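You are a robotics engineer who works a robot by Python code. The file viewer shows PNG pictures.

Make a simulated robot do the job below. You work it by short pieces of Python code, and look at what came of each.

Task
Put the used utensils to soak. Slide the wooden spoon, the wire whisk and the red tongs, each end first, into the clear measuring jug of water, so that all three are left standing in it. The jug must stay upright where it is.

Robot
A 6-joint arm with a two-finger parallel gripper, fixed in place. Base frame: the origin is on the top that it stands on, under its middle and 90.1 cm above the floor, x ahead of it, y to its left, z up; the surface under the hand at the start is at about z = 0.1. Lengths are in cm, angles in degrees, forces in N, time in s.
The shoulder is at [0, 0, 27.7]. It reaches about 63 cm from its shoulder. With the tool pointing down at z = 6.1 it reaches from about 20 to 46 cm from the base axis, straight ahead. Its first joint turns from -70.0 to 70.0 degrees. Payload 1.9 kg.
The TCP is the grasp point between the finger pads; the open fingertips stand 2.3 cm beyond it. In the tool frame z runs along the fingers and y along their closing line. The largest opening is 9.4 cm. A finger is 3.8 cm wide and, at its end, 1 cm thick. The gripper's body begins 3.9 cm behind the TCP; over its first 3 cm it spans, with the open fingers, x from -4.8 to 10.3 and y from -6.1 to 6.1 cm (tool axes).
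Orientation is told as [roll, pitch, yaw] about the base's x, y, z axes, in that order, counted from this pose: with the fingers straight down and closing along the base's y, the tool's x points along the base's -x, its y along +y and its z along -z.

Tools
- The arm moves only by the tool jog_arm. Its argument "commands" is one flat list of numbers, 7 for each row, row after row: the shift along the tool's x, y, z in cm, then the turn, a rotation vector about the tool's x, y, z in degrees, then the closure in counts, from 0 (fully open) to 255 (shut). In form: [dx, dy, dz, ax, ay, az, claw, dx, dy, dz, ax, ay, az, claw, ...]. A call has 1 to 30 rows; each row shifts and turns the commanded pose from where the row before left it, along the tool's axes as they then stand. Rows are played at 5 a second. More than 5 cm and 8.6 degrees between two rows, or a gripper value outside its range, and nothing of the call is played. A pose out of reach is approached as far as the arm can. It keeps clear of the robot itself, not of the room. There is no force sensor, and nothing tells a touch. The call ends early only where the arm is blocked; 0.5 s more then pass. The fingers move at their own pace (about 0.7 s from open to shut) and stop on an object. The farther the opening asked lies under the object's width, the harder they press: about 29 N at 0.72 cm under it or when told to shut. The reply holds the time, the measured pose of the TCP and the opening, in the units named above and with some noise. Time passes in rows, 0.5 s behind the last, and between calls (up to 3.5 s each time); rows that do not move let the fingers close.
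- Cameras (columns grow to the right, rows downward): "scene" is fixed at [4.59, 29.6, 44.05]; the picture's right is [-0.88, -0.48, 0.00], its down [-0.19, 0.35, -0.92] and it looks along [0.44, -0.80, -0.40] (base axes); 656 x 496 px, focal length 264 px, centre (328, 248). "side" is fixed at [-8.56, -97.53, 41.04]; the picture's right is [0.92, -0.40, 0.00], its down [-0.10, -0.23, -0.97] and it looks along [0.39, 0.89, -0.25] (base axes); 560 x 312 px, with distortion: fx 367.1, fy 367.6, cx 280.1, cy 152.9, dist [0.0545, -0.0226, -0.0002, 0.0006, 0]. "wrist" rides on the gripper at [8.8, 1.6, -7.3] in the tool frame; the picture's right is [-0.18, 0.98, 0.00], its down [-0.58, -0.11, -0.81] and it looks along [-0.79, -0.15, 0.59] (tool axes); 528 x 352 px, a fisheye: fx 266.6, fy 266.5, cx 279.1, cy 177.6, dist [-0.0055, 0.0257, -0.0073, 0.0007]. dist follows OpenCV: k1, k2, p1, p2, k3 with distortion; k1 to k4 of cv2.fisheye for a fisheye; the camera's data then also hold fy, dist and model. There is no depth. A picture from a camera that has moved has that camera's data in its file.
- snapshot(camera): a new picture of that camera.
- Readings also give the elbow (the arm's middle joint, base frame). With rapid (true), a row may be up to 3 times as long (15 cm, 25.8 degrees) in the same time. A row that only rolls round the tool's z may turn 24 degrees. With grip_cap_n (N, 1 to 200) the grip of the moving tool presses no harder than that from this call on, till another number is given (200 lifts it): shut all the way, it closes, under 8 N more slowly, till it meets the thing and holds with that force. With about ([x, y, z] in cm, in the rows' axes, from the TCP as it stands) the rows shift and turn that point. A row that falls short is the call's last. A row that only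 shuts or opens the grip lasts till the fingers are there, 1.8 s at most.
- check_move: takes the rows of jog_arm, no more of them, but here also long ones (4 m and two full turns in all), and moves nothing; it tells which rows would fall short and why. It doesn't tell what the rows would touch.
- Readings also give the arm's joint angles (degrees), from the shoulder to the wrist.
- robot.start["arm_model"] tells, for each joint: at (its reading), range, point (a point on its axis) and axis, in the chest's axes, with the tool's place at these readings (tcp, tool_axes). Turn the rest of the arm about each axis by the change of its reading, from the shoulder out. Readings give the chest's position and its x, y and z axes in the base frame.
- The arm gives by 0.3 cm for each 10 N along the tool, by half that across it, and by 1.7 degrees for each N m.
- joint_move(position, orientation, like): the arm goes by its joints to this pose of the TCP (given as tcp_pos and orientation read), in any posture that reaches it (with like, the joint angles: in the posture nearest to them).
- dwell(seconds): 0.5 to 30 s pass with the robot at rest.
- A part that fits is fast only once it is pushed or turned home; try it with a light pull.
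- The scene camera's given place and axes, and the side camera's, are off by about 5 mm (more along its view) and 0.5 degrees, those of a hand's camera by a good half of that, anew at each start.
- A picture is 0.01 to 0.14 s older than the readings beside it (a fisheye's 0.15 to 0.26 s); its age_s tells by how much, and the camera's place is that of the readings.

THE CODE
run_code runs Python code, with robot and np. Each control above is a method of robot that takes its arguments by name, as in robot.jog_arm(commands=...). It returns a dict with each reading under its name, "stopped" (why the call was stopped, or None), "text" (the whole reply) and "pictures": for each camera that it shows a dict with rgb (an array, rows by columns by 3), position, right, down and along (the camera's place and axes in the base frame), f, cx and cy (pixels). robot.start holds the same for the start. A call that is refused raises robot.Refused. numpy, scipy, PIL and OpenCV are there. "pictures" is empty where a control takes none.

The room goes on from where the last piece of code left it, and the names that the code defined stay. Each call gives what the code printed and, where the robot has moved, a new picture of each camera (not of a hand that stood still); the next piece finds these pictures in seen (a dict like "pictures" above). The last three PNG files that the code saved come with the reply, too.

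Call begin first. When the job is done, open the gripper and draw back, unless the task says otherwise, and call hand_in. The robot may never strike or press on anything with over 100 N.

Request:
begin()

```text
The code runs in /workdir/runs/start0.
t: 0.0
tcp_pos: [25.78, -18.59, 35.9]
orientation: [0.0, -0.1, -0.2]
width: 9.38
joint angles: [35.9, 20.8, 0.0, 71.1, -33.9, 106.7, -69.7]
elbow: [9.34, -6.7, 50.98]
chest position: [-0.03, -0.01, 27.8]
chest axes: [[1.0, -0.0002, 0.0], [0.0002, 1.0, 0.0], [0.0, 0.0, 1.0]]
at 0 s; pictures: scene, wrist, side
```

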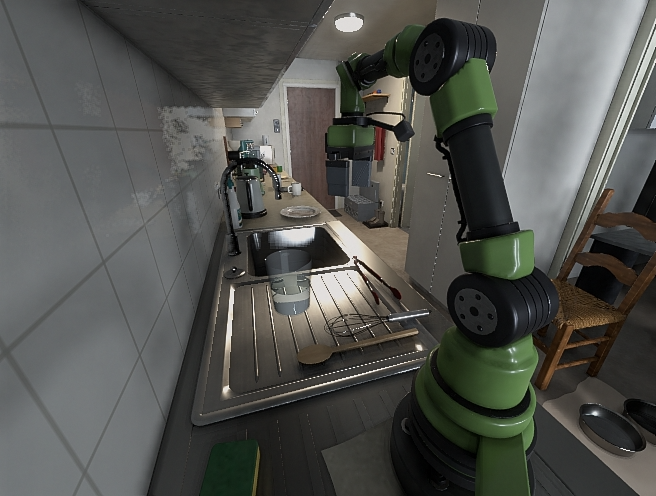

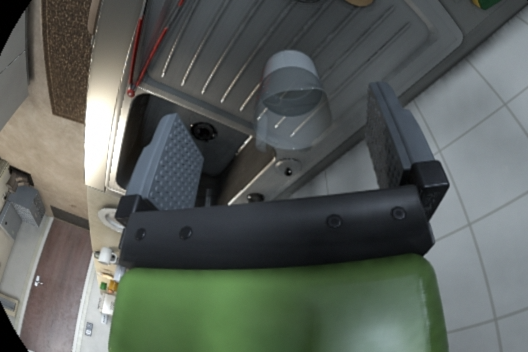

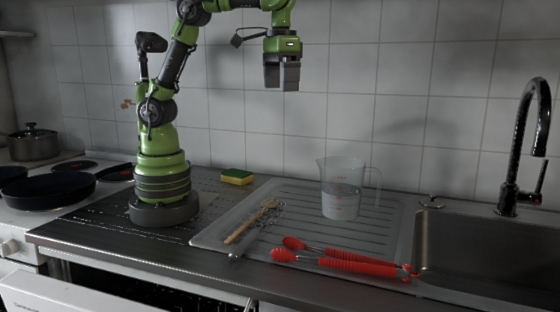

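```python
import cv2, json
from PIL import Image
s=robot.start
for k,v in s.items():
    if k!='pictures': print(k,v)
for k,p in s['pictures'].items():
    print(k,{a:b for a,b in p.items() if a!='rgb'})
def up(p,box,k,name):
    im=Image.fromarray(p['rgb']).crop(box)
    im=im.resize((int(im.width*k),int(im.height*k)),Image.LANCZOS); im.save(name)
up(s['pictures']['scene'],(200,220,460,420),4.5,'a.png')
up(s['pictures']['side'],(180,130,440,312),4.5,'b.png')
up(s['pictures']['wrist'],(0,0,528,352),2,'c.png')
```

```text
stopped None
text t: 0.0
tcp_pos: [25.78, -18.59, 35.9]
orientation: [0.0, -0.1, -0.2]
width: 9.38
joint angles: [35.9, 20.8, 0.0, 71.1, -33.9, 106.7, -69.7]
elbow: [9.34, -6.7, 50.98]
chest position: [-0.03, -0.01, 27.8]
chest axes: [[1.0, -0.0002, 0.0], [0.0002, 1.0, 0.0], [0.0, 0.0, 1.0]]
t 0.0
tcp_pos [25.78, -18.59, 35.9]
orientation [0.0, -0.1, -0.2]
width 9.38
joint angles [35.9, 20.8, 0.0, 71.1, -33.9, 106.7, -69.7]
elbow [9.34, -6.7, 50.98]
chest position [-0.03, -0.01, 27.8]
chest axes [[1.0, -0.0002, 0.0], [0.0002, 1.0, 0.0], [0.0, 0.0, 1.0]]
arm_model {'at': [35.9, 20.78, 0.0, 71.15, -33.87, 106.73, -69.67], 'range': [[-68.0, 68.0], [-84.0, 118.0], [0.0, 0.0], [2.0, 147.0], [-164.0, 164.0], [-164.0, 164.0], [-172.0, 172.0]], 'point': [[0.0, 0.0, -10.7], [0.0, 0.0, 0.0], [2.22, -1.61, 7.23], [9.25, -6.69, 23.22], [14.56, -10.54, 25.44], [25.7, -18.6, 24.98], [25.7, -18.6, 18.98]], 'axis': [[0.0, 0.0, -1.0], [0.5863, 0.8101, 0.0], [0.0, 0.0, 0.0], [0.5863, 0.8101, 0.0], [0.8096, -0.586, -0.0336], [0.8134, 0.2988, -0.4992], [0.0011, 0.0004, -1.0]], 'slides': [False, False, False, False, False, False, False], 'tcp': [25.72, -18.59, 8.28], 'tool_axes': [[-1.0, 0.0027, -0.0011], [0.0027, 1.0, 0.0004], [0.0011, 0.0004, -1.0]]}
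scene {'position': array([ 4.59, 29.6 , 44.05]), 'right': array([-0.878 , -0.4786,  0.    ]), 'down': array([-0.1912,  0.3508, -0.9167]), 'along': array([ 0.4388, -0.8049, -0.3995]), 'f': 264.3, 'cx': 328.0, 'cy': 248.0, 'age_s': 0.039}
wrist {'position': array([ 16.9 , -17.1 ,  43.33]), 'right': array([0.1881, 0.9822, 0.0018]), 'down': array([ 0.5791, -0.1123,  0.8075]), 'along': array([ 0.7932, -0.1508, -0.5899]), 'f': 266.6, 'cx': 279.1, 'cy': 177.6, 'fy': 266.5, 'dist': array([-0.0055,  0.0257, -0.0073,  0.0007]), 'model': 'fisheye', 'age_s': 0.215}
side {'position': array([ -8.56, -97.53,  41.04]), 'right': array([ 0.9175, -0.3978,  0.    ]), 'down': array([-0.0989, -0.2282, -0.9686]), 'along': array([ 0.3853,  0.8886, -0.2487]), 'f': 367.1, 'cx': 280.1, 'cy': 152.9, 'fy': 367.6, 'dist': array([ 0.0545, -0.0226, -0.0002,  0.0006,  0.    ]), 'model': 'radial', 'age_s': 0.019}
at 0 s; pictures: a.png, b.png, c.png
```

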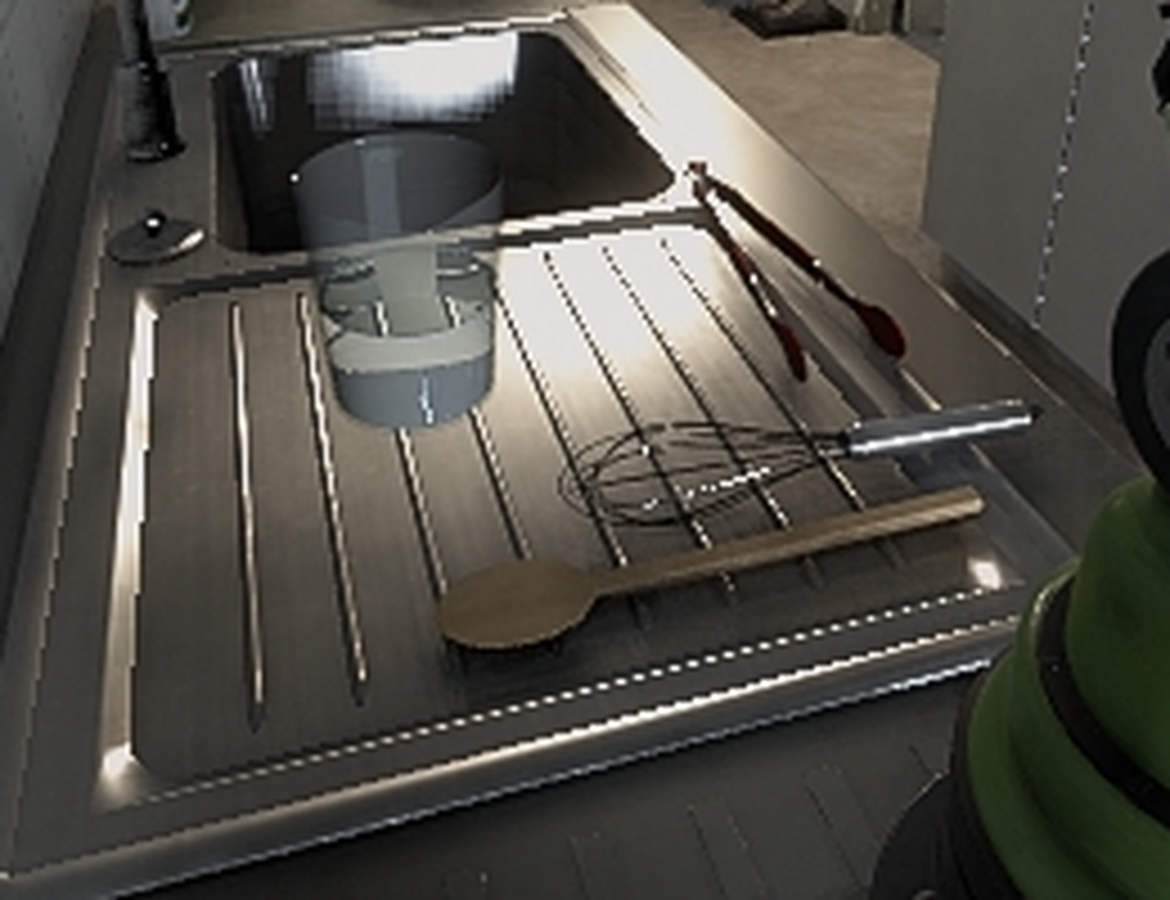

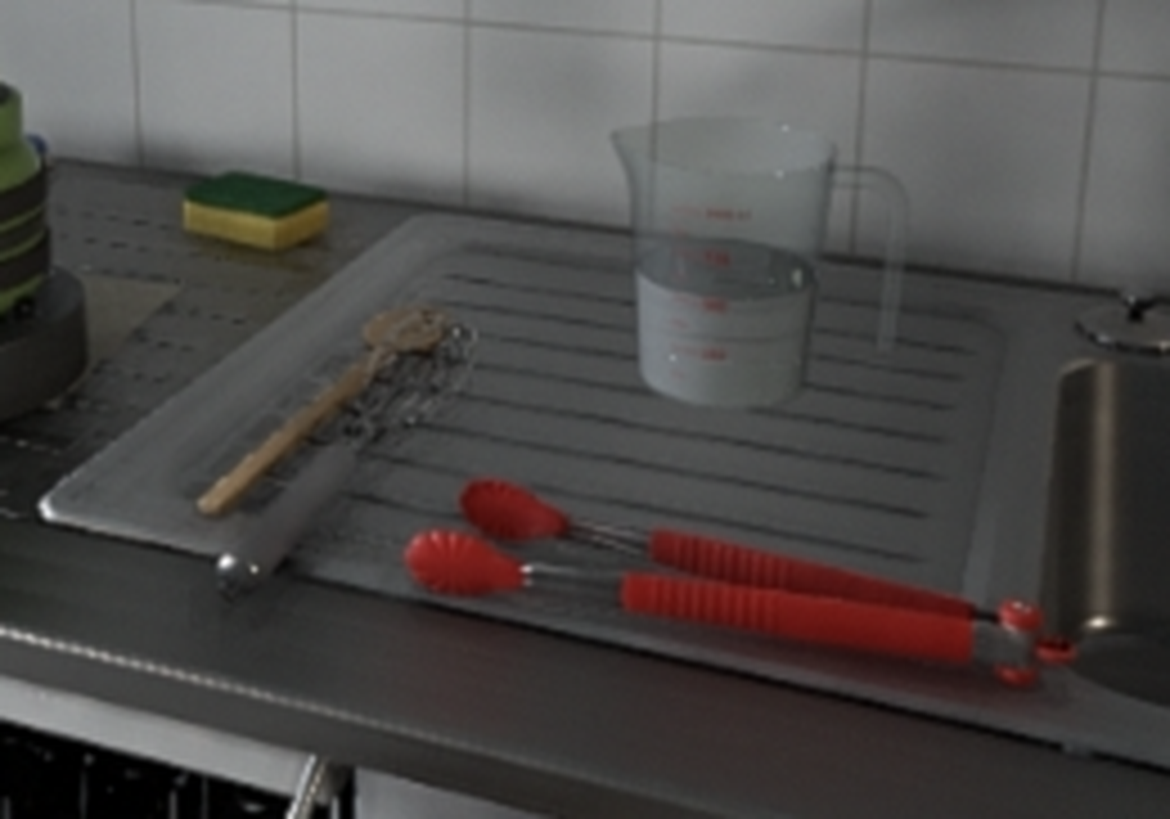

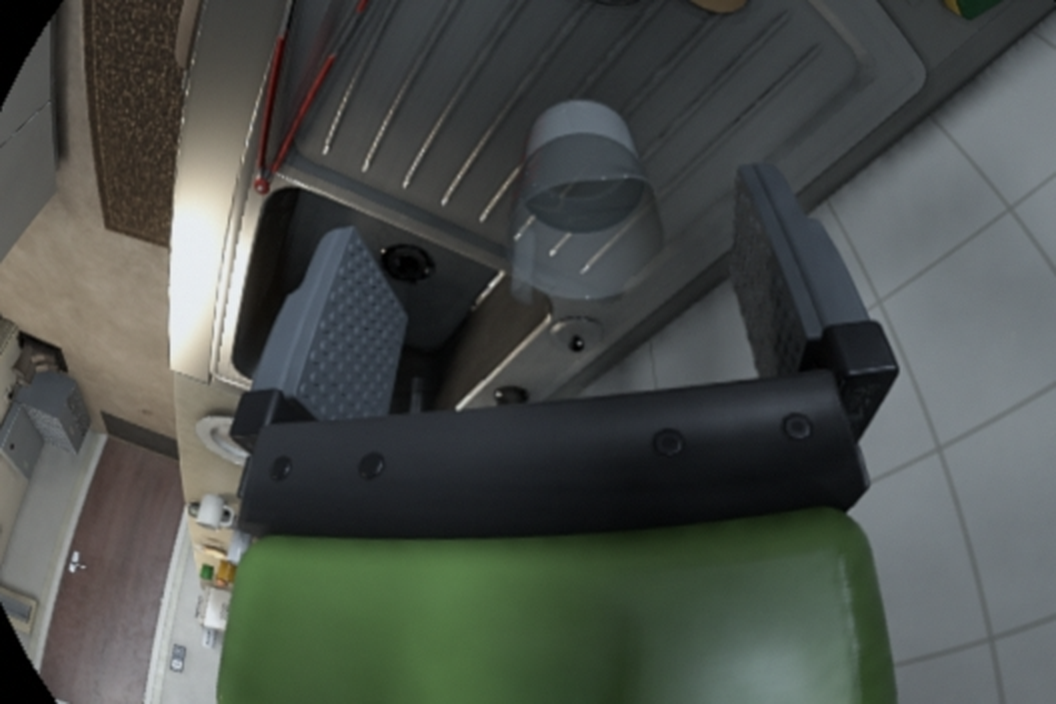

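```python
from scipy.spatial.transform import Rotation as Rot
def camR(p): return np.array([p['right'],p['down'],p['along']])
def ray(p,uv):
    u,v=uv; fx=p['f']; fy=p.get('fy',fx)
    K=np.array([[fx,0,p['cx']],[0,fy,p['cy']],[0,0,1.]])
    m=p.get('model')
    if m=='fisheye':
        x=(u-p['cx'])/fx; y=(v-p['cy'])/fy; td=np.hypot(x,y); k=p['dist']; t=td
        for i in range(20): t=td/(1+k[0]*t**2+k[1]*t**4+k[2]*t**6+k[3]*t**8)
        d=np.array([x/max(td,1e-9)*np.sin(t),y/max(td,1e-9)*np.sin(t),np.cos(t)])
    elif m=='radial':
        x,y=cv2.undistortPoints(np.array([[[u,v]]],float),K,np.array(p['dist']))[0,0]; d=np.array([x,y,1])
    else: d=np.array([(u-p['cx'])/fx,(v-p['cy'])/fy,1])
    d=camR(p).T@d
    return np.array(p['position']),d/np.linalg.norm(d)
def proj(p,X):
    X=np.atleast_2d(np.array(X,float)); c=(X-p['position'])@camR(p).T
    fx=p['f']; fy=p.get('fy',fx); m=p.get('model')
    if m=='fisheye':
        r=np.hypot(c[:,0],c[:,1]); t=np.arctan2(r,c[:,2]); k=p['dist']
        td=t*(1+k[0]*t**2+k[1]*t**4+k[2]*t**6+k[3]*t**8)
        x=c[:,0]/np.maximum(r,1e-9)*td; y=c[:,1]/np.maximum(r,1e-9)*td
    else:
        x=c[:,0]/c[:,2]; y=c[:,1]/c[:,2]
        if m=='radial':
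            k=p['dist']; r2=x*x+y*y; f=1+k[0]*r2+k[1]*r2**2
            x,y=x*f+2*k[2]*x*y+k[3]*(r2+2*x*x), y*f+k[2]*(r2+2*y*y)+2*k[3]*x*y
    return np.stack([x*fx+p['cx'],y*fy+p['cy']],1)
def onz(p,uv,z):
    o,d=ray(p,uv); return o+d*(z-o[2])/d[2]
def tri(*obs):
    A=np.zeros((3,3));b=np.zeros(3);rs=[]
    for p,uv in obs:
        o,d=ray(p,uv); M=np.eye(3)-np.outer(d,d); A+=M;b+=M@o; rs.append((o,M))
    X=np.linalg.solve(A,b)
    return X.round(2),[round(float(np.linalg.norm(M@(X-o))),2) for o,M in rs]
S0=s['pictures']
sc,si,wr=S0['scene'],S0['side'],S0['wrist']
A=lambda x,y:(200+x/4.5-.5,220+y/4.5-.5)
B=lambda x,y:(180+x/4.5-.5,130+y/4.5-.5)
C=lambda x,y:(x/2-.5,y/2-.5)
print('spoon end',tri((sc,A(980,500)),(si,B(207,507))))
print('spoon bowl c',tri((sc,A(520,605)),(si,B(408,330))))
print('whisk end',tri((sc,A(1030,412)),(si,B(235,572))))
print('whisk neck',tri((sc,A(848,442)),(si,B(342,455))))
print('whisk tip',tri((sc,A(560,487)),(si,B(465,330))))
print('tong hinge',tri((sc,A(697,168)),(si,B(1018,610)),(wr,C(262,186))))
print('tong tip1',tri((sc,A(800,375)),(si,B(462,505))))
print('tong tip2',tri((sc,A(900,348)),(si,B(407,558))))
print('jug rim c',tri((sc,A(398,180)),(si,B(740,147)),(wr,C(587,238))))
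print('jug bot c',tri((sc,A(412,385)),(si,B(722,375))))
```

```text
spoon end (array([  9.88, -23.98,   1.2 ]), [0.14, 0.14])
spoon bowl c (array([27.6 , -6.47,  1.05]), [0.26, 0.26])
whisk end (array([  8.92, -31.92,   2.02]), [0.27, 0.27])
whisk neck (array([ 17.05, -23.77,   2.44]), [0.18, 0.18])
whisk tip (array([ 28.85, -12.53,   3.08]), [0.3, 0.3])
tong hinge (array([ 37.33, -50.24,   3.5 ]), [0.26, 0.2, 0.16])
tong tip1 (array([ 21.49, -29.48,   1.61]), [0.05, 0.05])
tong tip2 (array([ 16.7 , -34.19,   2.28]), [0.07, 0.07])
jug rim c (array([ 42.98, -19.65,  14.28]), [0.38, 0.71, 0.63])
jug bot c (array([ 42.96, -19.04,   0.36]), [0.24, 0.24])
at 0 s; pictures: none, as the robot has not moved
```

```python
from scipy.optimize import least_squares
AM=s['arm_model']; CH=np.array([0,0,27.7])
R0=np.diag([-1.,1,-1])
def o2R(o): return Rot.from_euler('xyz',o,degrees=True).as_matrix()@R0
def R2o(R): return Rot.from_matrix(R@R0).as_euler('xyz',degrees=True)
JI=[0,1,3,4,5,6]
_U,_,_V=np.linalg.svd(np.array(AM['tool_axes']).T); TA=_U@_V
def fk(q,full=False):
    R=np.eye(3);t=np.zeros(3);pts=[]
    for i in JI:
        a=np.array(AM['axis'][i]);a=a/np.linalg.norm(a);p=np.array(AM['point'][i])
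        pts.append(R@p+t+CH)
        Ri=Rot.from_rotvec(a*np.radians(q[i]-AM['at'][i])).as_matrix()
        t=R@(p-Ri@p)+t;R=R@Ri
    P=R@np.array(AM['tcp'])+t+CH
    if full: return P,R@TA,pts
    return P,R@TA
LO=np.array([AM['range'][i][0] for i in JI]);HI=np.array([AM['range'][i][1] for i in JI])
def ik(P,R,q0):
    def ex(x):
        q=np.zeros(7);q[JI]=x;return q
    def f(x):
        p,r=fk(ex(x));return np.r_[p-P,Rot.from_matrix(r@R.T).as_rotvec()*20]
    x0=np.clip(np.array(q0,float)[JI],LO+.01,HI-.01)
    r=least_squares(f,x0,bounds=(LO,HI))
    return ex(r.x).round(1),round(float(np.linalg.norm(r.fun)),2)
def ikall(P,R,n=25):
    out=[];rng=np.random.default_rng(0)
    for i in range(n):
        q=np.zeros(7);q[JI]=rng.uniform(LO,HI);q[0]=np.clip(-np.degrees(np.arctan2(P[1],P[0])),-67,67);q[1]=30;q[3]=80
        q,e=ik(np.array(P,float),R,q)
        if e<.1 and not any(np.abs(q-o).max()<3 for o in out): out.append(q)
    return out
ST={'r':s,'P':np.array(s['tcp_pos']),'R':o2R(s['orientation']),'g':0}
def upd(r):
    ST['r']=r
    return r
def cur(): return np.array(ST['r']['tcp_pos']),o2R(ST['r']['orientation'])
def show(r=None):
    r=r or ST['r']; print('t',r['t'],'P',r['tcp_pos'],'o',r['orientation'],'w',r['width'],'q',r['joint angles'],'stop',r['stopped'])
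def path(P0,Ra,P1,Rb,step=3,astep=6):
    rv=Rot.from_matrix(Ra.T@Rb).as_rotvec()
    n=max(1,int(np.ceil(max(np.linalg.norm(P1-P0)/step,np.degrees(np.linalg.norm(rv))/astep))))
    return [(P0+(P1-P0)*i/n,Ra@Rot.from_rotvec(rv*i/n).as_matrix()) for i in range(1,n+1)]
def rows_of(P0,Ra,poses,g):
    rows=[]
    for P,R in poses:
        rows.append(list(Ra.T@(P-P0))+list(np.degrees(Rot.from_matrix(Ra.T@R).as_rotvec()))+[g]);P0,Ra=P,R
    return rows
def flat(rows): return [round(float(x),4) for r in rows for x in r]
def simpath(poses,q):
    out=[]
    for P,R in poses:
        q,e=ik(P,R,q);out.append((q,e))
    return out
print(fk(s['joint angles']))
for P,o in [((18,-20,22),(0,0,45)),((14,-24,2),(0,0,45)),((12,-28,2),(0,0,45)),((30,-43,3),(0,0,135)),((30,-43,3),(0,0,-45)),((43,-19,36),(0,-90,-24)),((43,-19,21),(0,-90,-24))]:
    print(P,o,[q.tolist() for q in ikall(P,o2R(o),12)])
```

```text
(array([ 25.73038478, -18.61351661,  35.98665151]), array([[-9.99997256e-01,  1.89736498e-03,  1.37426767e-03],
       [ 1.89632463e-03,  9.99997915e-01, -7.57926592e-04],
       [-1.37570287e-03, -7.55318454e-04, -9.99998768e-01]]))
(18, -20, 22) (0, 0, 45) [[48.0, 19.3, 0.0, 115.4, -13.9, 52.8, -107.0]]
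(14, -24, 2) (0, 0, 45) [[59.7, 59.6, 0.0, 115.0, -1.5, 6.2, -106.3]]
(12, -28, 2) (0, 0, 45) [[66.8, 61.3, 0.0, 106.4, -3.6, 14.3, -115.4]]
(30, -43, 3) (0, 0, 135) []
(30, -43, 3) (0, 0, -45) []
(43, -19, 36) (0, -90, -24) [[23.7, 29.1, 0.0, 107.6, 14.8, -54.4, 14.2]]
(43, -19, 21) (0, -90, -24) [[23.8, 56.4, 0.0, 108.9, 153.8, 89.6, 153.5], [23.7, 56.4, 0.0, 108.9, 26.7, -89.7, 26.4]]
at 0 s; pictures: none, as the robot has not moved
```

```python
def plan(wps,step=3,astep=6):
    P0,Ra=cur();poses=[];P,R=P0,Ra
    for p,o in wps:
        p=np.array(p,float);Rb=o if np.shape(o)==(3,3) else o2R(o)
        poses+=path(P,R,p,Rb,step,astep);P,R=p,Rb
    return P0,Ra,poses
def go(wps,g=None,step=3,astep=6,dry=False,**kw):
    if g is not None: ST['g']=g
    P0,Ra,poses=plan(wps,step,astep)
    sim=simpath(poses,ST['r']['joint angles'])
    bad=[(i,e) for i,(q,e) in enumerate(sim) if e>.3]
    rows=rows_of(P0,Ra,poses,ST['g'])
    if dry or bad:
        print('rows',len(rows),'bad',bad)
        for q,e in sim[::max(1,len(sim)//8)]+[sim[-1]]: print(q,e)
        print(robot.check_move(commands=flat(rows[:30]))['text']);return None
    for i in range(0,len(rows),30):
        r=upd(robot.jog_arm(commands=flat(rows[i:i+30]),**kw))
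        if r['stopped']: break
    show(r);return r
def snap(c):
    r=robot.snapshot(camera=c);return r['pictures'][c]
def save(p,name,k=2,box=None,gam=1.0,pts=None,lines=None):
    a=p['rgb']
    if gam!=1: a=(255*(a/255.)**gam).astype(np.uint8)
    box=box or (0,0,a.shape[1],a.shape[0])
    im=Image.fromarray(a).crop(box); im=im.resize((int(im.width*k),int(im.height*k)),Image.LANCZOS)
    a=np.array(im)
    tf=lambda uv:((uv+.5-np.array(box[:2]))*k-.5)
    if pts is not None:
        for u,v in tf(proj(p,pts)): cv2.circle(a,(int(round(u)),int(round(v))),3,(0,255,0),1)
    for L in lines or []:
        cv2.polylines(a,[np.round(tf(proj(p,L))).astype(np.int32)],False,(0,255,255),1)
    Image.fromarray(a).save(name)
V={}
r=go([((14,-26,24),(0,15,45))])
robot.dwell(seconds=.5)
V['v1']=snap('wrist');save(V['v1'],'a.png',2.2,gam=.7)
```

```text
t 2.2 P [13.88, -26.09, 24.2] o [0.2, 14.8, 45.0] w 9.38 q [53.8, 20.3, 0.0, 108.2, -35.0, 59.6, -102.8] stop None
at 3 s; pictures: scene, wrist, side, a.png
```

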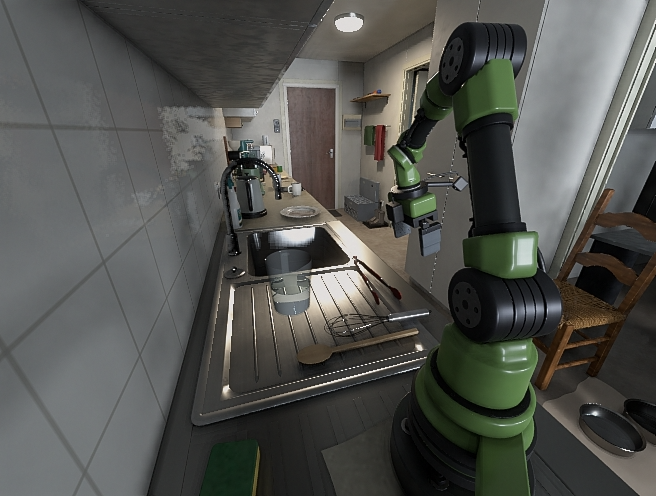

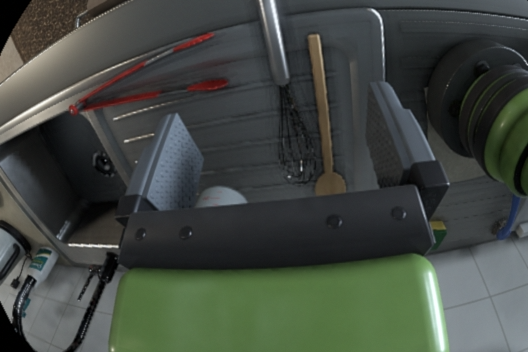

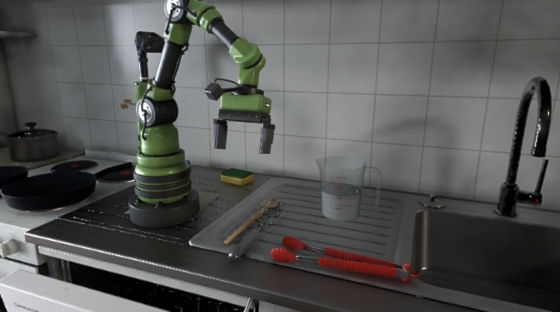

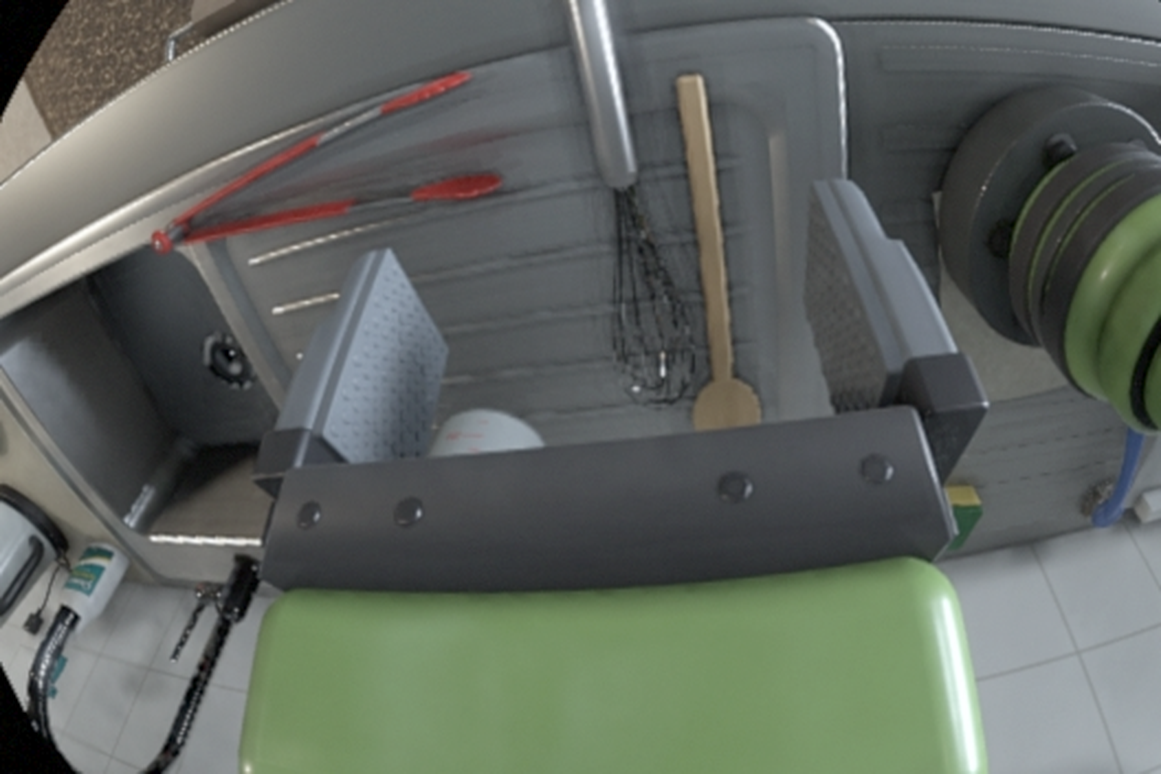

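```python
r=go([((21,-19,20),(0,20,45))])
robot.dwell(seconds=.5)
V['v2']=snap('wrist');save(V['v2'],'a.png',2.5,box=(0,0,528,230),gam=.7)
r=go([((30,-22,30),(0,20,0)),((38,-18,27),(0,15,0))])
robot.dwell(seconds=.5)
V['v3']=snap('wrist');save(V['v3'],'b.png',2.5,box=(0,0,528,230),gam=.7)
r=go([((30,-28,26),(0,10,-30)),((25,-35,18),(0,10,-47))])
robot.dwell(seconds=.5)
V['v4']=snap('wrist');save(V['v4'],'c.png',2.5,box=(0,0,528,230),gam=.7)
```

```text
t 4.1 P [20.85, -19.02, 19.89] o [-0.2, 20.3, 44.9] w 9.38 q [30.6, 27.5, 0.0, 112.4, -41.9, 56.4, -71.1] stop None
rows 12 bad [(9, 0.56), (10, 1.17), (11, 1.83)]
[ 30.7  28.7   0.  105.4 -41.   64.8 -72.6] 0.0
[ 30.6  30.2   0.   98.2 -41.1  73.2 -73.2] 0.0
[ 30.7  32.1   0.   90.6 -41.9  81.7 -73.7] 0.0
[ 30.8  34.5   0.   82.3 -43.4  90.7 -74.3] 0.0
[ 30.9  37.3   0.   73.2 -45.9 100.4 -75.2] 0.0
[ 31.1  40.9   0.   62.9 -49.6 111.3 -77.1] 0.0
[ 31.4  45.5   0.   50.2 -55.9 124.8 -81.2] 0.0
[ 31.6  53.1   0.   31.1 -71.2 147.8 -94.5] 0.0
[  29.3   60.1    0.    17.9  -84.6  164.  -107.2] 0.04
[  27.1   63.1    0.    13.3  -83.3  164.  -104.7] 0.56
[ 25.   64.5   0.   12.3 -74.9 156.2 -94.9] 1.17
[ 23.   65.5   0.   12.3 -67.  148.4 -85.6] 1.83
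[ 23.   65.5   0.   12.3 -67.  148.4 -85.6] 1.83
would fall short: row 10, 11, 12 (row 10: joint 5 at its end (1 is at the shoulder); short by 2.3 cm and 1.0 degrees; no clear posture reaches the last pose from here; it does with the tool turned by [0.0, -30.0, 0.0] degrees about the base axes)
t 9.2 P [25.1, -34.78, 18.03] o [0.6, 9.7, -47.1] w 9.38 q [54.0, 72.7, 0.0, 20.1, -41.2, 119.7, -47.5] stop None
at 10 s; pictures: scene, wrist, side, a.png, b.png, c.png
```

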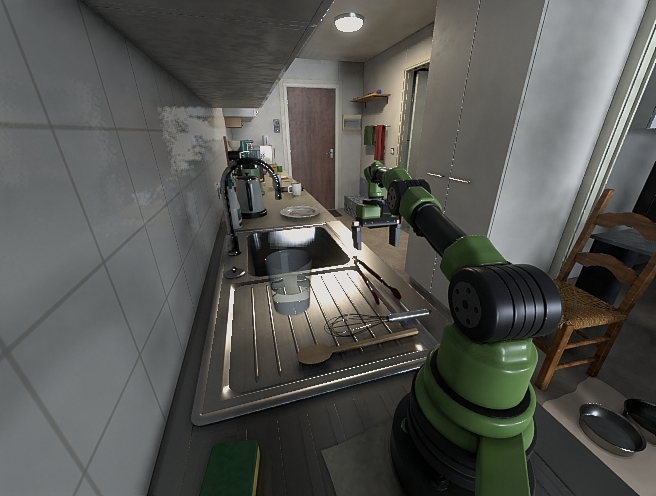

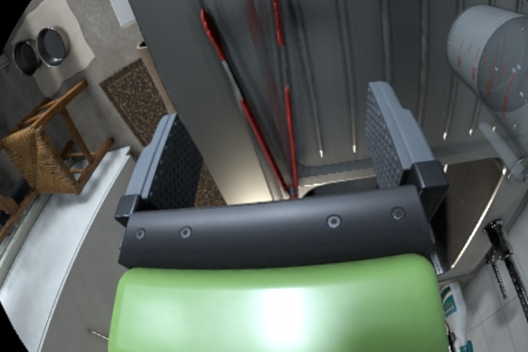

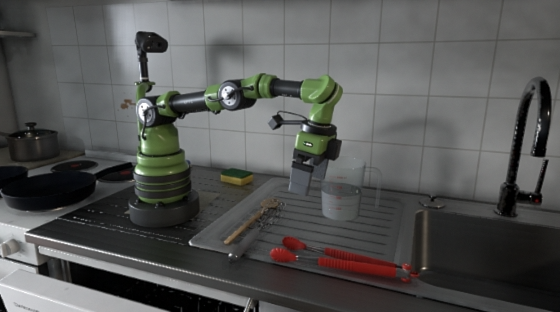

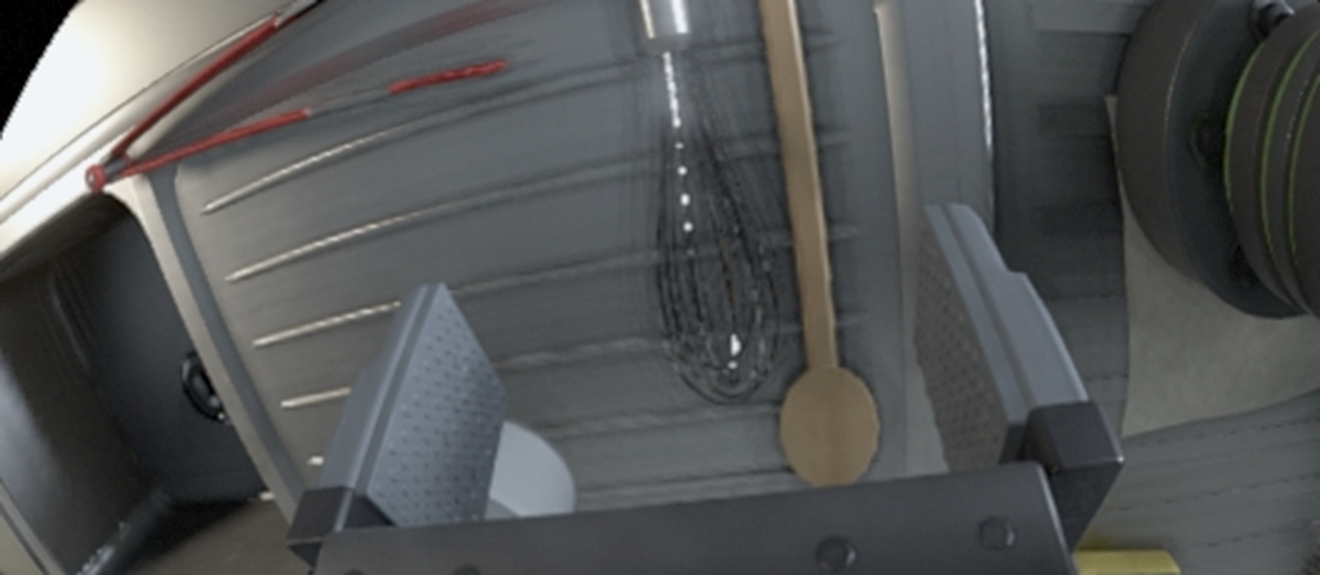

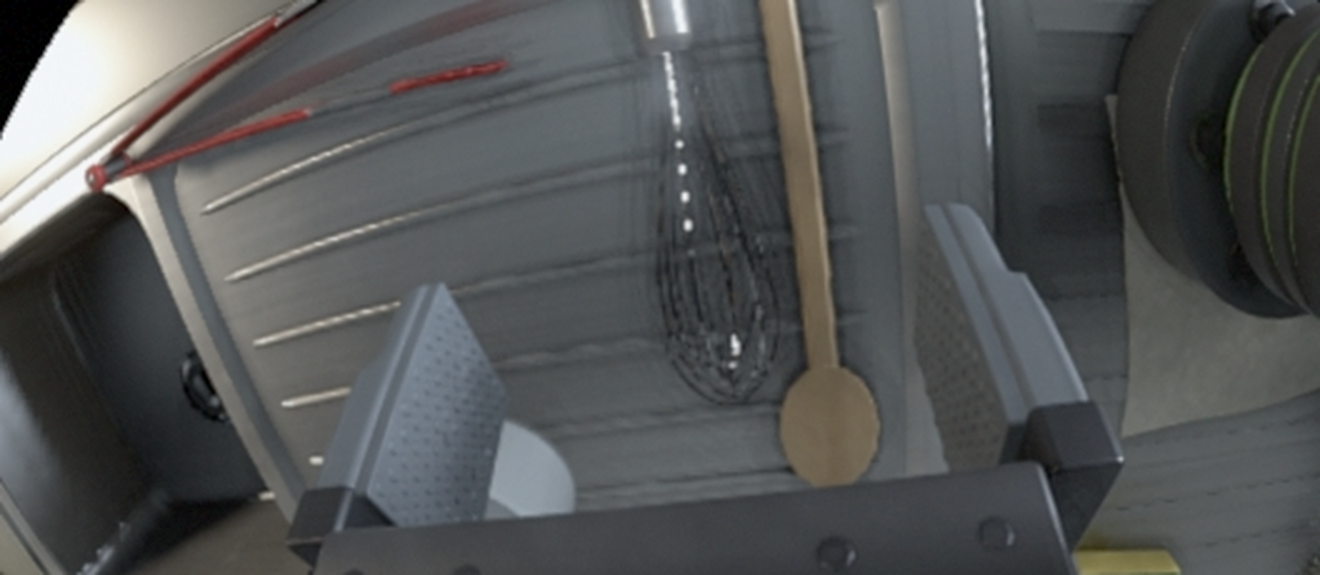

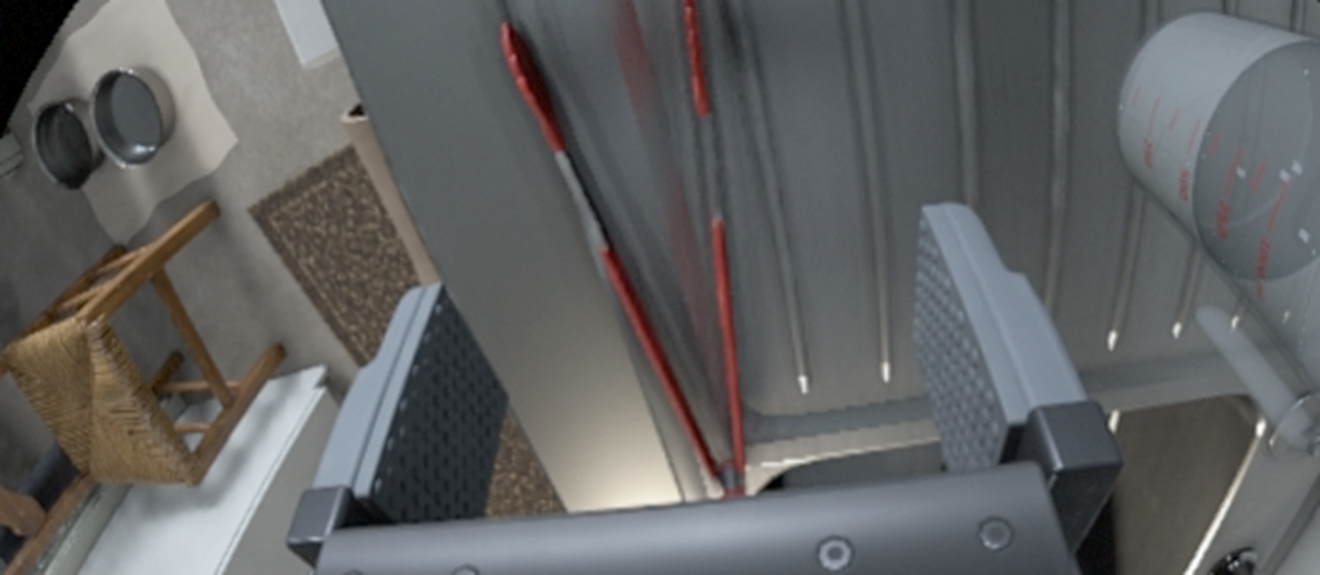

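```python
_go=go
def go(wps,**kw):
    r=_go(wps,**kw)
    if r is None and not kw.get('dry'): raise RuntimeError('not played')
    if r is not None and r['stopped']: raise RuntimeError('stopped '+str(r['stopped']))
    return r
r=go([((21,-32,17),(0,8,-47))])
robot.dwell(seconds=.5)
V['v5']=snap('wrist');save(V['v5'],'a.png',2.5,box=(0,0,528,230),gam=.7)
r=go([((27,-25,25),(0,5,-35)),((36,-16,25),(0,0,-24))])
robot.dwell(seconds=.5)
V['v6']=snap('wrist');save(V['v6'],'b.png',2.5,box=(0,0,528,230),gam=.7)
r=go([((29,-13,20),(0,-15,-24))])
robot.dwell(seconds=.5)
V['v7']=snap('wrist');save(V['v7'],'c.png',2.5,box=(0,0,528,230),gam=.7)
```

```text
t 10.8 P [21.13, -32.11, 17.06] o [-0.3, 8.3, -46.7] w 9.38 q [55.9, 52.7, 0.0, 66.7, -25.0, 81.3, -31.7] stop None
t 13.9 P [35.93, -15.87, 24.67] o [-0.1, 0.5, -24.0] w 9.38 q [23.8, 43.0, 0.0, 63.7, -25.9, 87.8, -25.3] stop None
t 15.6 P [29.12, -13.01, 20.13] o [-0.2, -15.6, -24.0] w 9.38 q [23.9, 23.8, 0.0, 116.6, -7.5, 27.8, -6.5] stop None
at 16 s; pictures: scene, wrist, side, a.png, b.png, c.png
```

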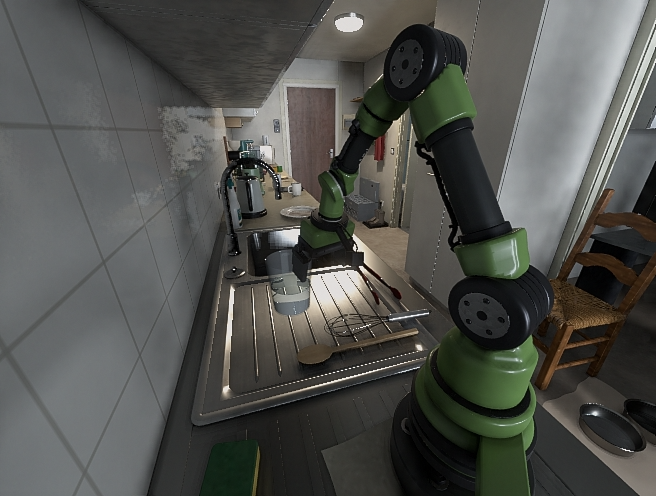

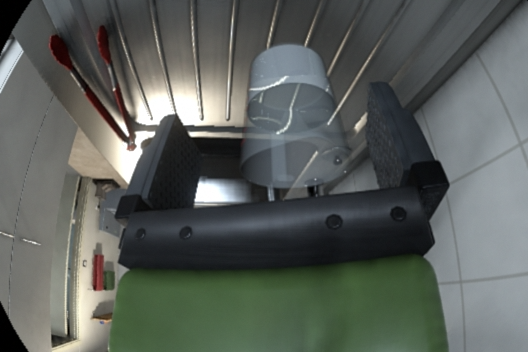

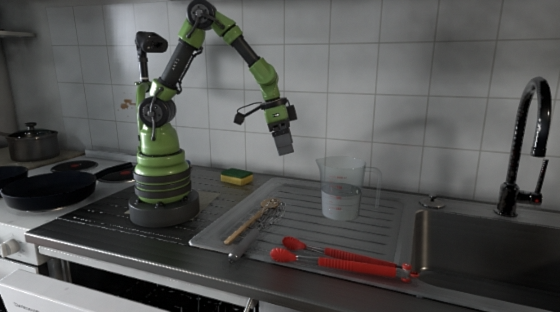

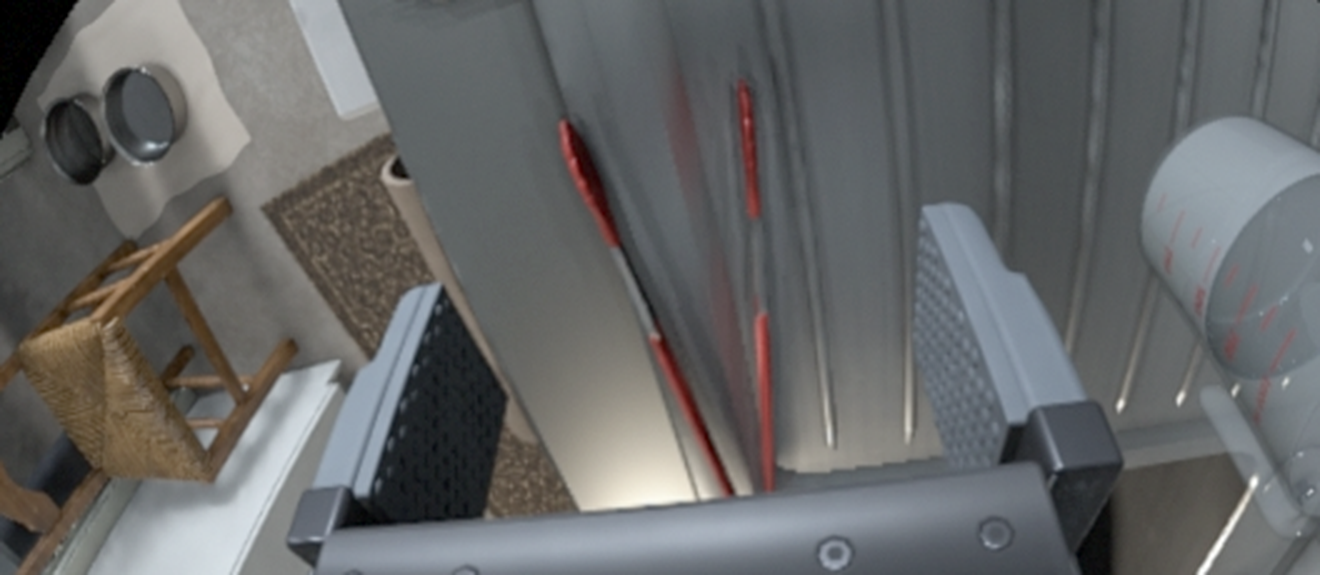

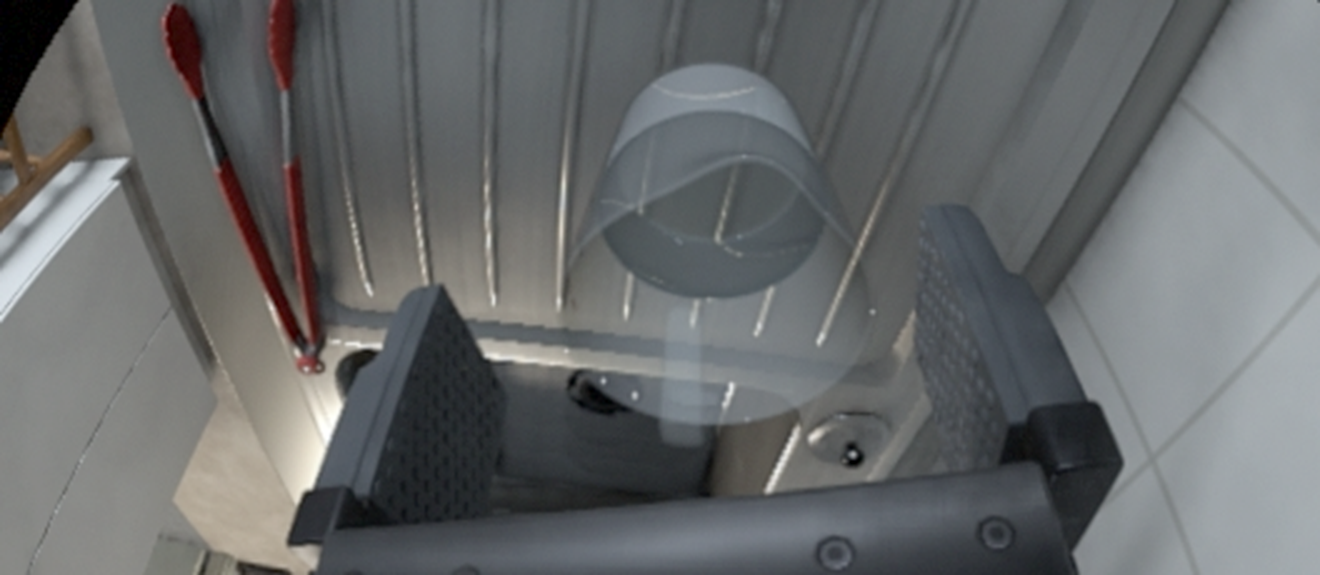

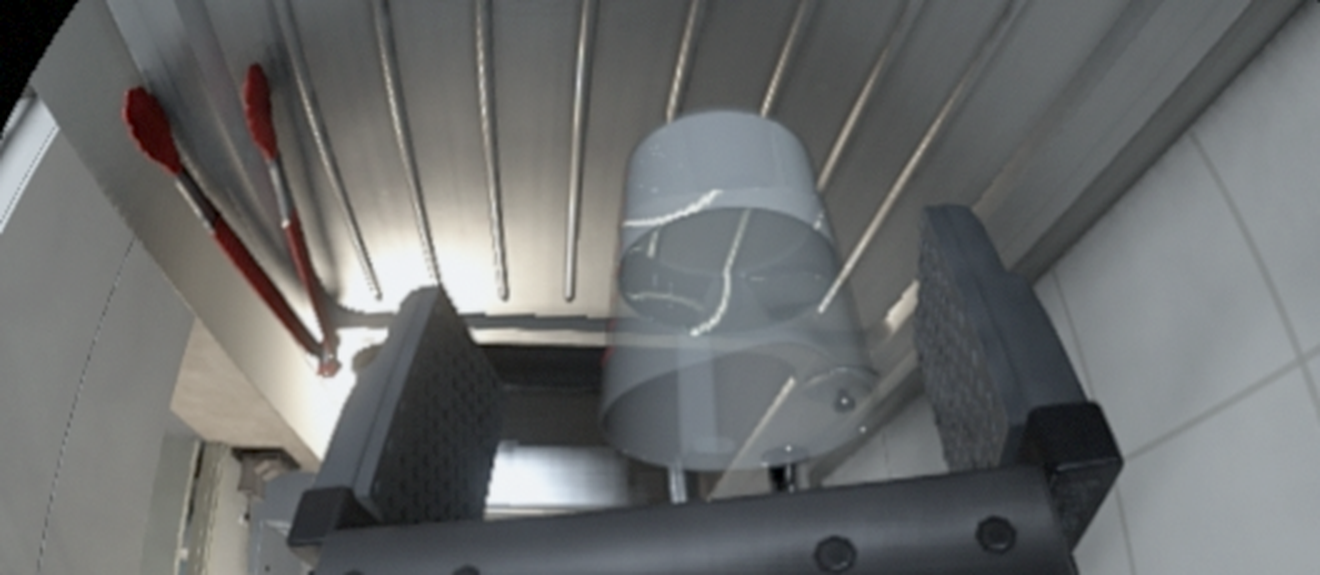

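```python
V['v0']=wr;V['sc']=sc;V['si']=si
D=lambda k:(lambda x,y:((x+.5)/k-.5,(y+.5)/k-.5))
A=lambda x,y:(200+(x+.5)/4.5-.5,220+(y+.5)/4.5-.5)
B=lambda x,y:(180+(x+.5)/4.5-.5,130+(y+.5)/4.5-.5)
TF={'v0':D(2),'v1':D(2.2),'sc':A,'si':B}
for k in ['v2','v4','v5','v6','v7']:TF[k]=D(2.5)
OBS={'v0':dict(sl1=(332,58),sl2=(281,40),hinge=(262,186),r1=(325,153),r2=(366,170),r3=(406,187),r4=(444,204)),
'v1':dict(tip2=(469,76),tip1=(501,181),h1=(413,194),h2=(384,108),sl1=(353,204),sl2=(318,141),hinge=(161,242),send=(690,78),sneck=(724,379),wneck=(622,180),r1=(251,263),r2=(274,312)),
'v2':dict(tip1=(507,65),h1=(391,89),sl1=(306,114),sl2=(275,21),hinge=(96,178),sneck=(823,367),wneck=(667,42),r1=(204,211),r2=(229,279),r3=(255,344),r4=(283,406)),
'v4':dict(tip2=(506,25),h2=(559,151),sl2=(606,251),h1=(703,114),sl1=(717,221),r1=(805,391),r2=(886,381)),
'v5':dict(tip2=(564,122),h2=(614,245),sl2=(657,337),tip1=(743,82),h1=(754,218),sl1=(761,313),r1=(832,446),r2=(909,443)),
'v6':dict(tip2=(175,5),h2=(198,97),sl2=(224,168),h1=(286,90),sl1=(292,165),hinge=(311,366),r1=(371,295),r3=(494,305),r4=(560,310)),
'v7':dict(tip2=(133,89),h2=(177,172),sl2=(216,224),tip1=(255,65),h1=(272,159),sl1=(290,224),hinge=(329,370),r1=(379,298),r3=(505,299),r4=(570,300)),
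'si':dict(tip1=(461,500),h1=(568,525),sl1=(652,545),tip2=(406,556),h2=(523,575),sl2=(624,593),hinge=(1018,608),send=(207,507),wneck=(342,455),wend=(235,572)),
'sc':dict(tip1=(802,378),tip2=(901,354),hinge=(698,168),send=(980,500),sneck=(597,585),wneck=(846,442),wend=(1030,412))}
names=sorted({n for o in OBS.values() for n in o})
def adj(p,x):
    q=dict(p);R=camR(p);q['position']=np.array(p['position'])+R.T@x[:3]
    R2=Rot.from_rotvec(np.radians(x[3:])).as_matrix()@R
    q['right'],q['down'],q['along']=R2;return q
X0=np.array([tri(*[(V[v],TF[v](*o[n])) for v,o in OBS.items() if n in o])[0] for n in names])
def res(x):
    out=[x[:3]/.3,x[3:6]/.3,x[6:9]/.5,x[9:12]/.5,x[12:15]/.5,x[15:18]/.5];X=x[18:].reshape(-1,3)
    for v,o in OBS.items():
        p=adj(V[v],x[6:12] if v=='sc' else x[12:18] if v=='si' else x[:6])
        for n,uv in o.items(): out.append((proj(p,X[names.index(n)])[0]-TF[v](*uv))/1.)
    return np.concatenate(out)
rr=least_squares(res,np.r_[np.zeros(18),X0.ravel()],loss='soft_l1')
print(rr.x[:18].reshape(3,6).round(2),np.sqrt(np.mean(rr.fun[18:]**2)))
PT=dict(zip(names,rr.x[18:].reshape(-1,3).round(2)))
for n in names:print(n,PT[n],X0[names.index(n)])
CAL={'wrist':rr.x[:6],'scene':rr.x[6:12],'side':rr.x[12:18]}
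def cal(p): return adj(p,CAL['wrist' if p.get('model')=='fisheye' else 'side' if p.get('model')=='radial' else 'scene'])
VC={k:cal(p) for k,p in V.items()}
def circ(c,r,n=60):
    t=np.linspace(0,2*np.pi,n);return np.array(c)+r*np.stack([np.cos(t),np.sin(t),0*t],1)
rim={'v6':[(567,290),(577,345),(620,395),(700,424),(780,414),(840,380),(872,320),(862,265)],'v7':[(602,420),(640,455),(720,470),(800,461),(860,432),(878,395)],'si':[(836,150),(780,178),(700,172),(720,117),(780,122)],'sc':[(298,180),(340,143),(400,134),(470,145),(502,175)]}
bot={'v6':[(640,95),(670,72),(710,64),(750,72),(780,95)],'v7':[(640,145),(670,122),(720,110),(770,120),(800,145)],'si':[(645,380),(680,400),(730,407),(780,400),(800,385)],'sc':[(340,405),(370,425),(410,430),(460,418),(490,390)]}
wat={'v6':[(604,215),(630,270),(700,297),(770,284),(822,225),(790,140),(710,112),(630,145)],'si':[(638,270),(720,298),(815,272),(730,240)]}
def fitc(o,x0):
    def f(x):
        return np.array([np.linalg.norm(proj(VC[v],circ(x[:3],x[3],720))-TF[v](*uv),axis=1).min() for v,L in o.items() for uv in L])
    r=least_squares(f,x0,diff_step=1e-3);return r.x.round(2),r.fun.round(1)
JR=fitc(rim,[43,-19,14,5.7]);JB=fitc(bot,[43,-19,.3,4.7]);JW=fitc(wat,[43,-19,7,5.2]);print(JR,JB,JW,sep='\n')
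L=[circ(j[0][:3],j[0][3]) for j in (JR,JB,JW)]
save(VC['v6'],'a.png',4,box=(180,0,400,200),gam=.7,lines=L)
save(VC['si'],'b.png',8,box=(300,140,400,230),gam=.7,lines=L)
```

```text
[[ 0.25  0.39 -0.63 -0.37 -0.02 -0.06]
 [ 0.02 -0.14  0.18 -0.06 -0.05  0.01]
 [ 0.06  0.14 -0.27  0.19  0.   -0.06]] 0.7348088137101091
h1 [ 24.75 -34.25   1.72] [ 24.79 -34.21   1.89]
h2 [ 20.62 -38.22   2.13] [ 20.74 -38.09   2.34]
hinge [ 37.33 -50.59   3.17] [ 37.33 -50.21   3.29]
r1 [ 37.56 -44.17  -0.33] [ 37.61 -44.26  -0.5 ]
r2 [ 40.78 -41.04  -0.24] [ 40.97 -41.27  -0.71]
r3 [ 44.04 -37.93  -0.42] [ 44.02 -37.91  -0.35]
r4 [ 47.24 -34.72  -0.48] [ 47.17 -34.77  -0.41]
send [  9.96 -24.51   0.97] [ 10.04 -24.41   1.12]
sl1 [ 27.69 -37.81   1.94] [ 27.67 -37.66   2.15]
sl2 [ 24.4  -41.31   2.11] [ 24.46 -41.1    2.33]
sneck [24.95 -9.66  0.89] [25.19 -9.82  0.4 ]
tip1 [ 21.25 -29.94   1.34] [ 21.34 -29.85   1.59]
tip2 [ 16.48 -34.61   1.93] [ 16.7  -34.54   2.05]
wend [  8.88 -32.49   1.86] [  8.91 -31.93   2.  ]
wneck [ 16.83 -24.31   2.31] [ 17.06 -24.27   2.37]
(array([ 42.9 , -19.48,  14.43,   5.81]), array([0.2, 2.2, 1.1, 0.5, 0.2, 0.3, 0.3, 0.1, 2.3, 0. , 0.7, 0.7, 0.7,
       0.3, 0.8, 0.9, 0.1, 0.7, 0.8, 0.4, 0.9, 0.5, 0.1, 0.3]))
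(array([ 42.64, -19.58,   0.39,   4.81]), array([0.5, 0.3, 0.4, 0.5, 0.1, 0.1, 0.2, 0.2, 0.2, 0.6, 0.5, 0.1, 0. ,
       0.2, 0.3, 0.3, 0.1, 0.2, 0.3, 0.5]))
(array([ 42.76, -19.51,   6.93,   5.09]), array([0.7, 0.6, 0.1, 0.4, 0.2, 0.4, 0.7, 0.2, 0.2, 0.4, 0.9, 0.2]))
at 16 s; pictures: a.png, b.png
```

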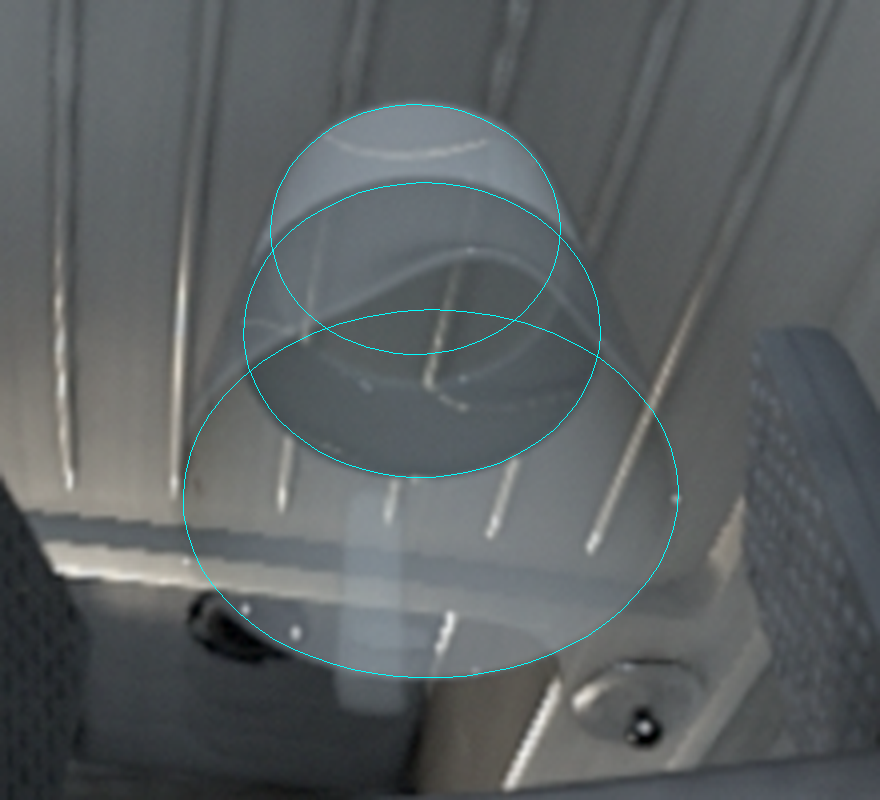

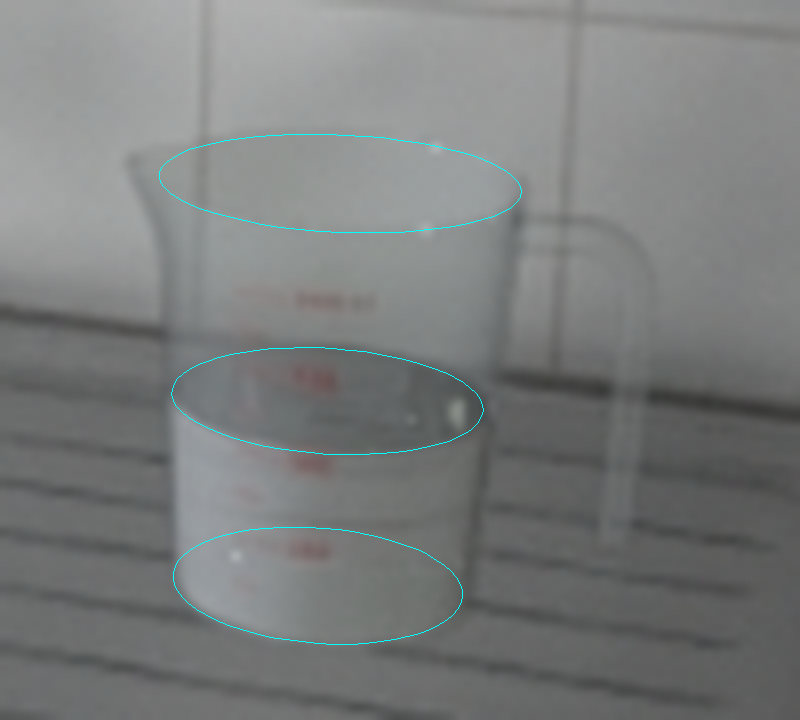

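```python
def rect(p,O,ex,ey,xr,yr,k=30,gam=.7):
    O,ex,ey=map(lambda a:np.array(a,float),(O,ex,ey))
    xs=np.arange(xr[0],xr[1],1/k);ys=np.arange(yr[1],yr[0],-1/k)
    X,Y=np.meshgrid(xs,ys);W=O+X[...,None]*ex+Y[...,None]*ey
    uv=proj(p,W.reshape(-1,3)).reshape(*X.shape,2).astype(np.float32)
    a=cv2.remap(p['rgb'],uv[...,0],uv[...,1],cv2.INTER_CUBIC);a=(255*(a/255.)**gam).astype(np.uint8)
    for x in range(int(np.ceil(xr[0])),int(xr[1])+1):
        for y in range(int(np.ceil(yr[0])),int(yr[1])+1):
            u,v=int(round((x-xr[0])*k)),int(round((yr[1]-y)*k))
            cv2.circle(a,(u,v),2 if (x%5==0 and y%5==0) else 0,(255,255,0),-1)
        if x%5==0: cv2.putText(a,str(x),(u+2,a.shape[0]-4),0,.45,(0,255,255),1)
    for y in range(int(np.ceil(yr[0])),int(yr[1])+1):
        if y%5==0: cv2.putText(a,str(y),(2,int((yr[1]-y)*k)-2),0,.45,(0,255,255),1)
    return a
e=PT['sneck']-PT['send'];e[2]=0;e/=np.linalg.norm(e);n=np.array([-e[1],e[0],0]);print(np.degrees(np.arctan2(e[1],e[0])))
O=PT['send'].copy()
Image.fromarray(np.vstack([rect(VC[v],O,e,n,(-9,31),(-10,6),28) for v in('v1','v2')])).save('a.png')
O[2]=2.4
Image.fromarray(np.vstack([rect(VC[v],O,e,n,(-9,31),(-10,6),28) for v in('v1','v2')])).save('b.png')
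Image.fromarray(np.vstack([rect(VC['sc'],PT['send']*[1,1,0],e,[0,0,1],(-9,31),(-3,10),28),rect(VC['sc'],PT['wneck']*[1,1,0],e,[0,0,1],(-14,26),(-3,10),28)])).save('c.png')
```

```text
44.73118799339809
at 16 s; pictures: a.png, b.png, c.png
```

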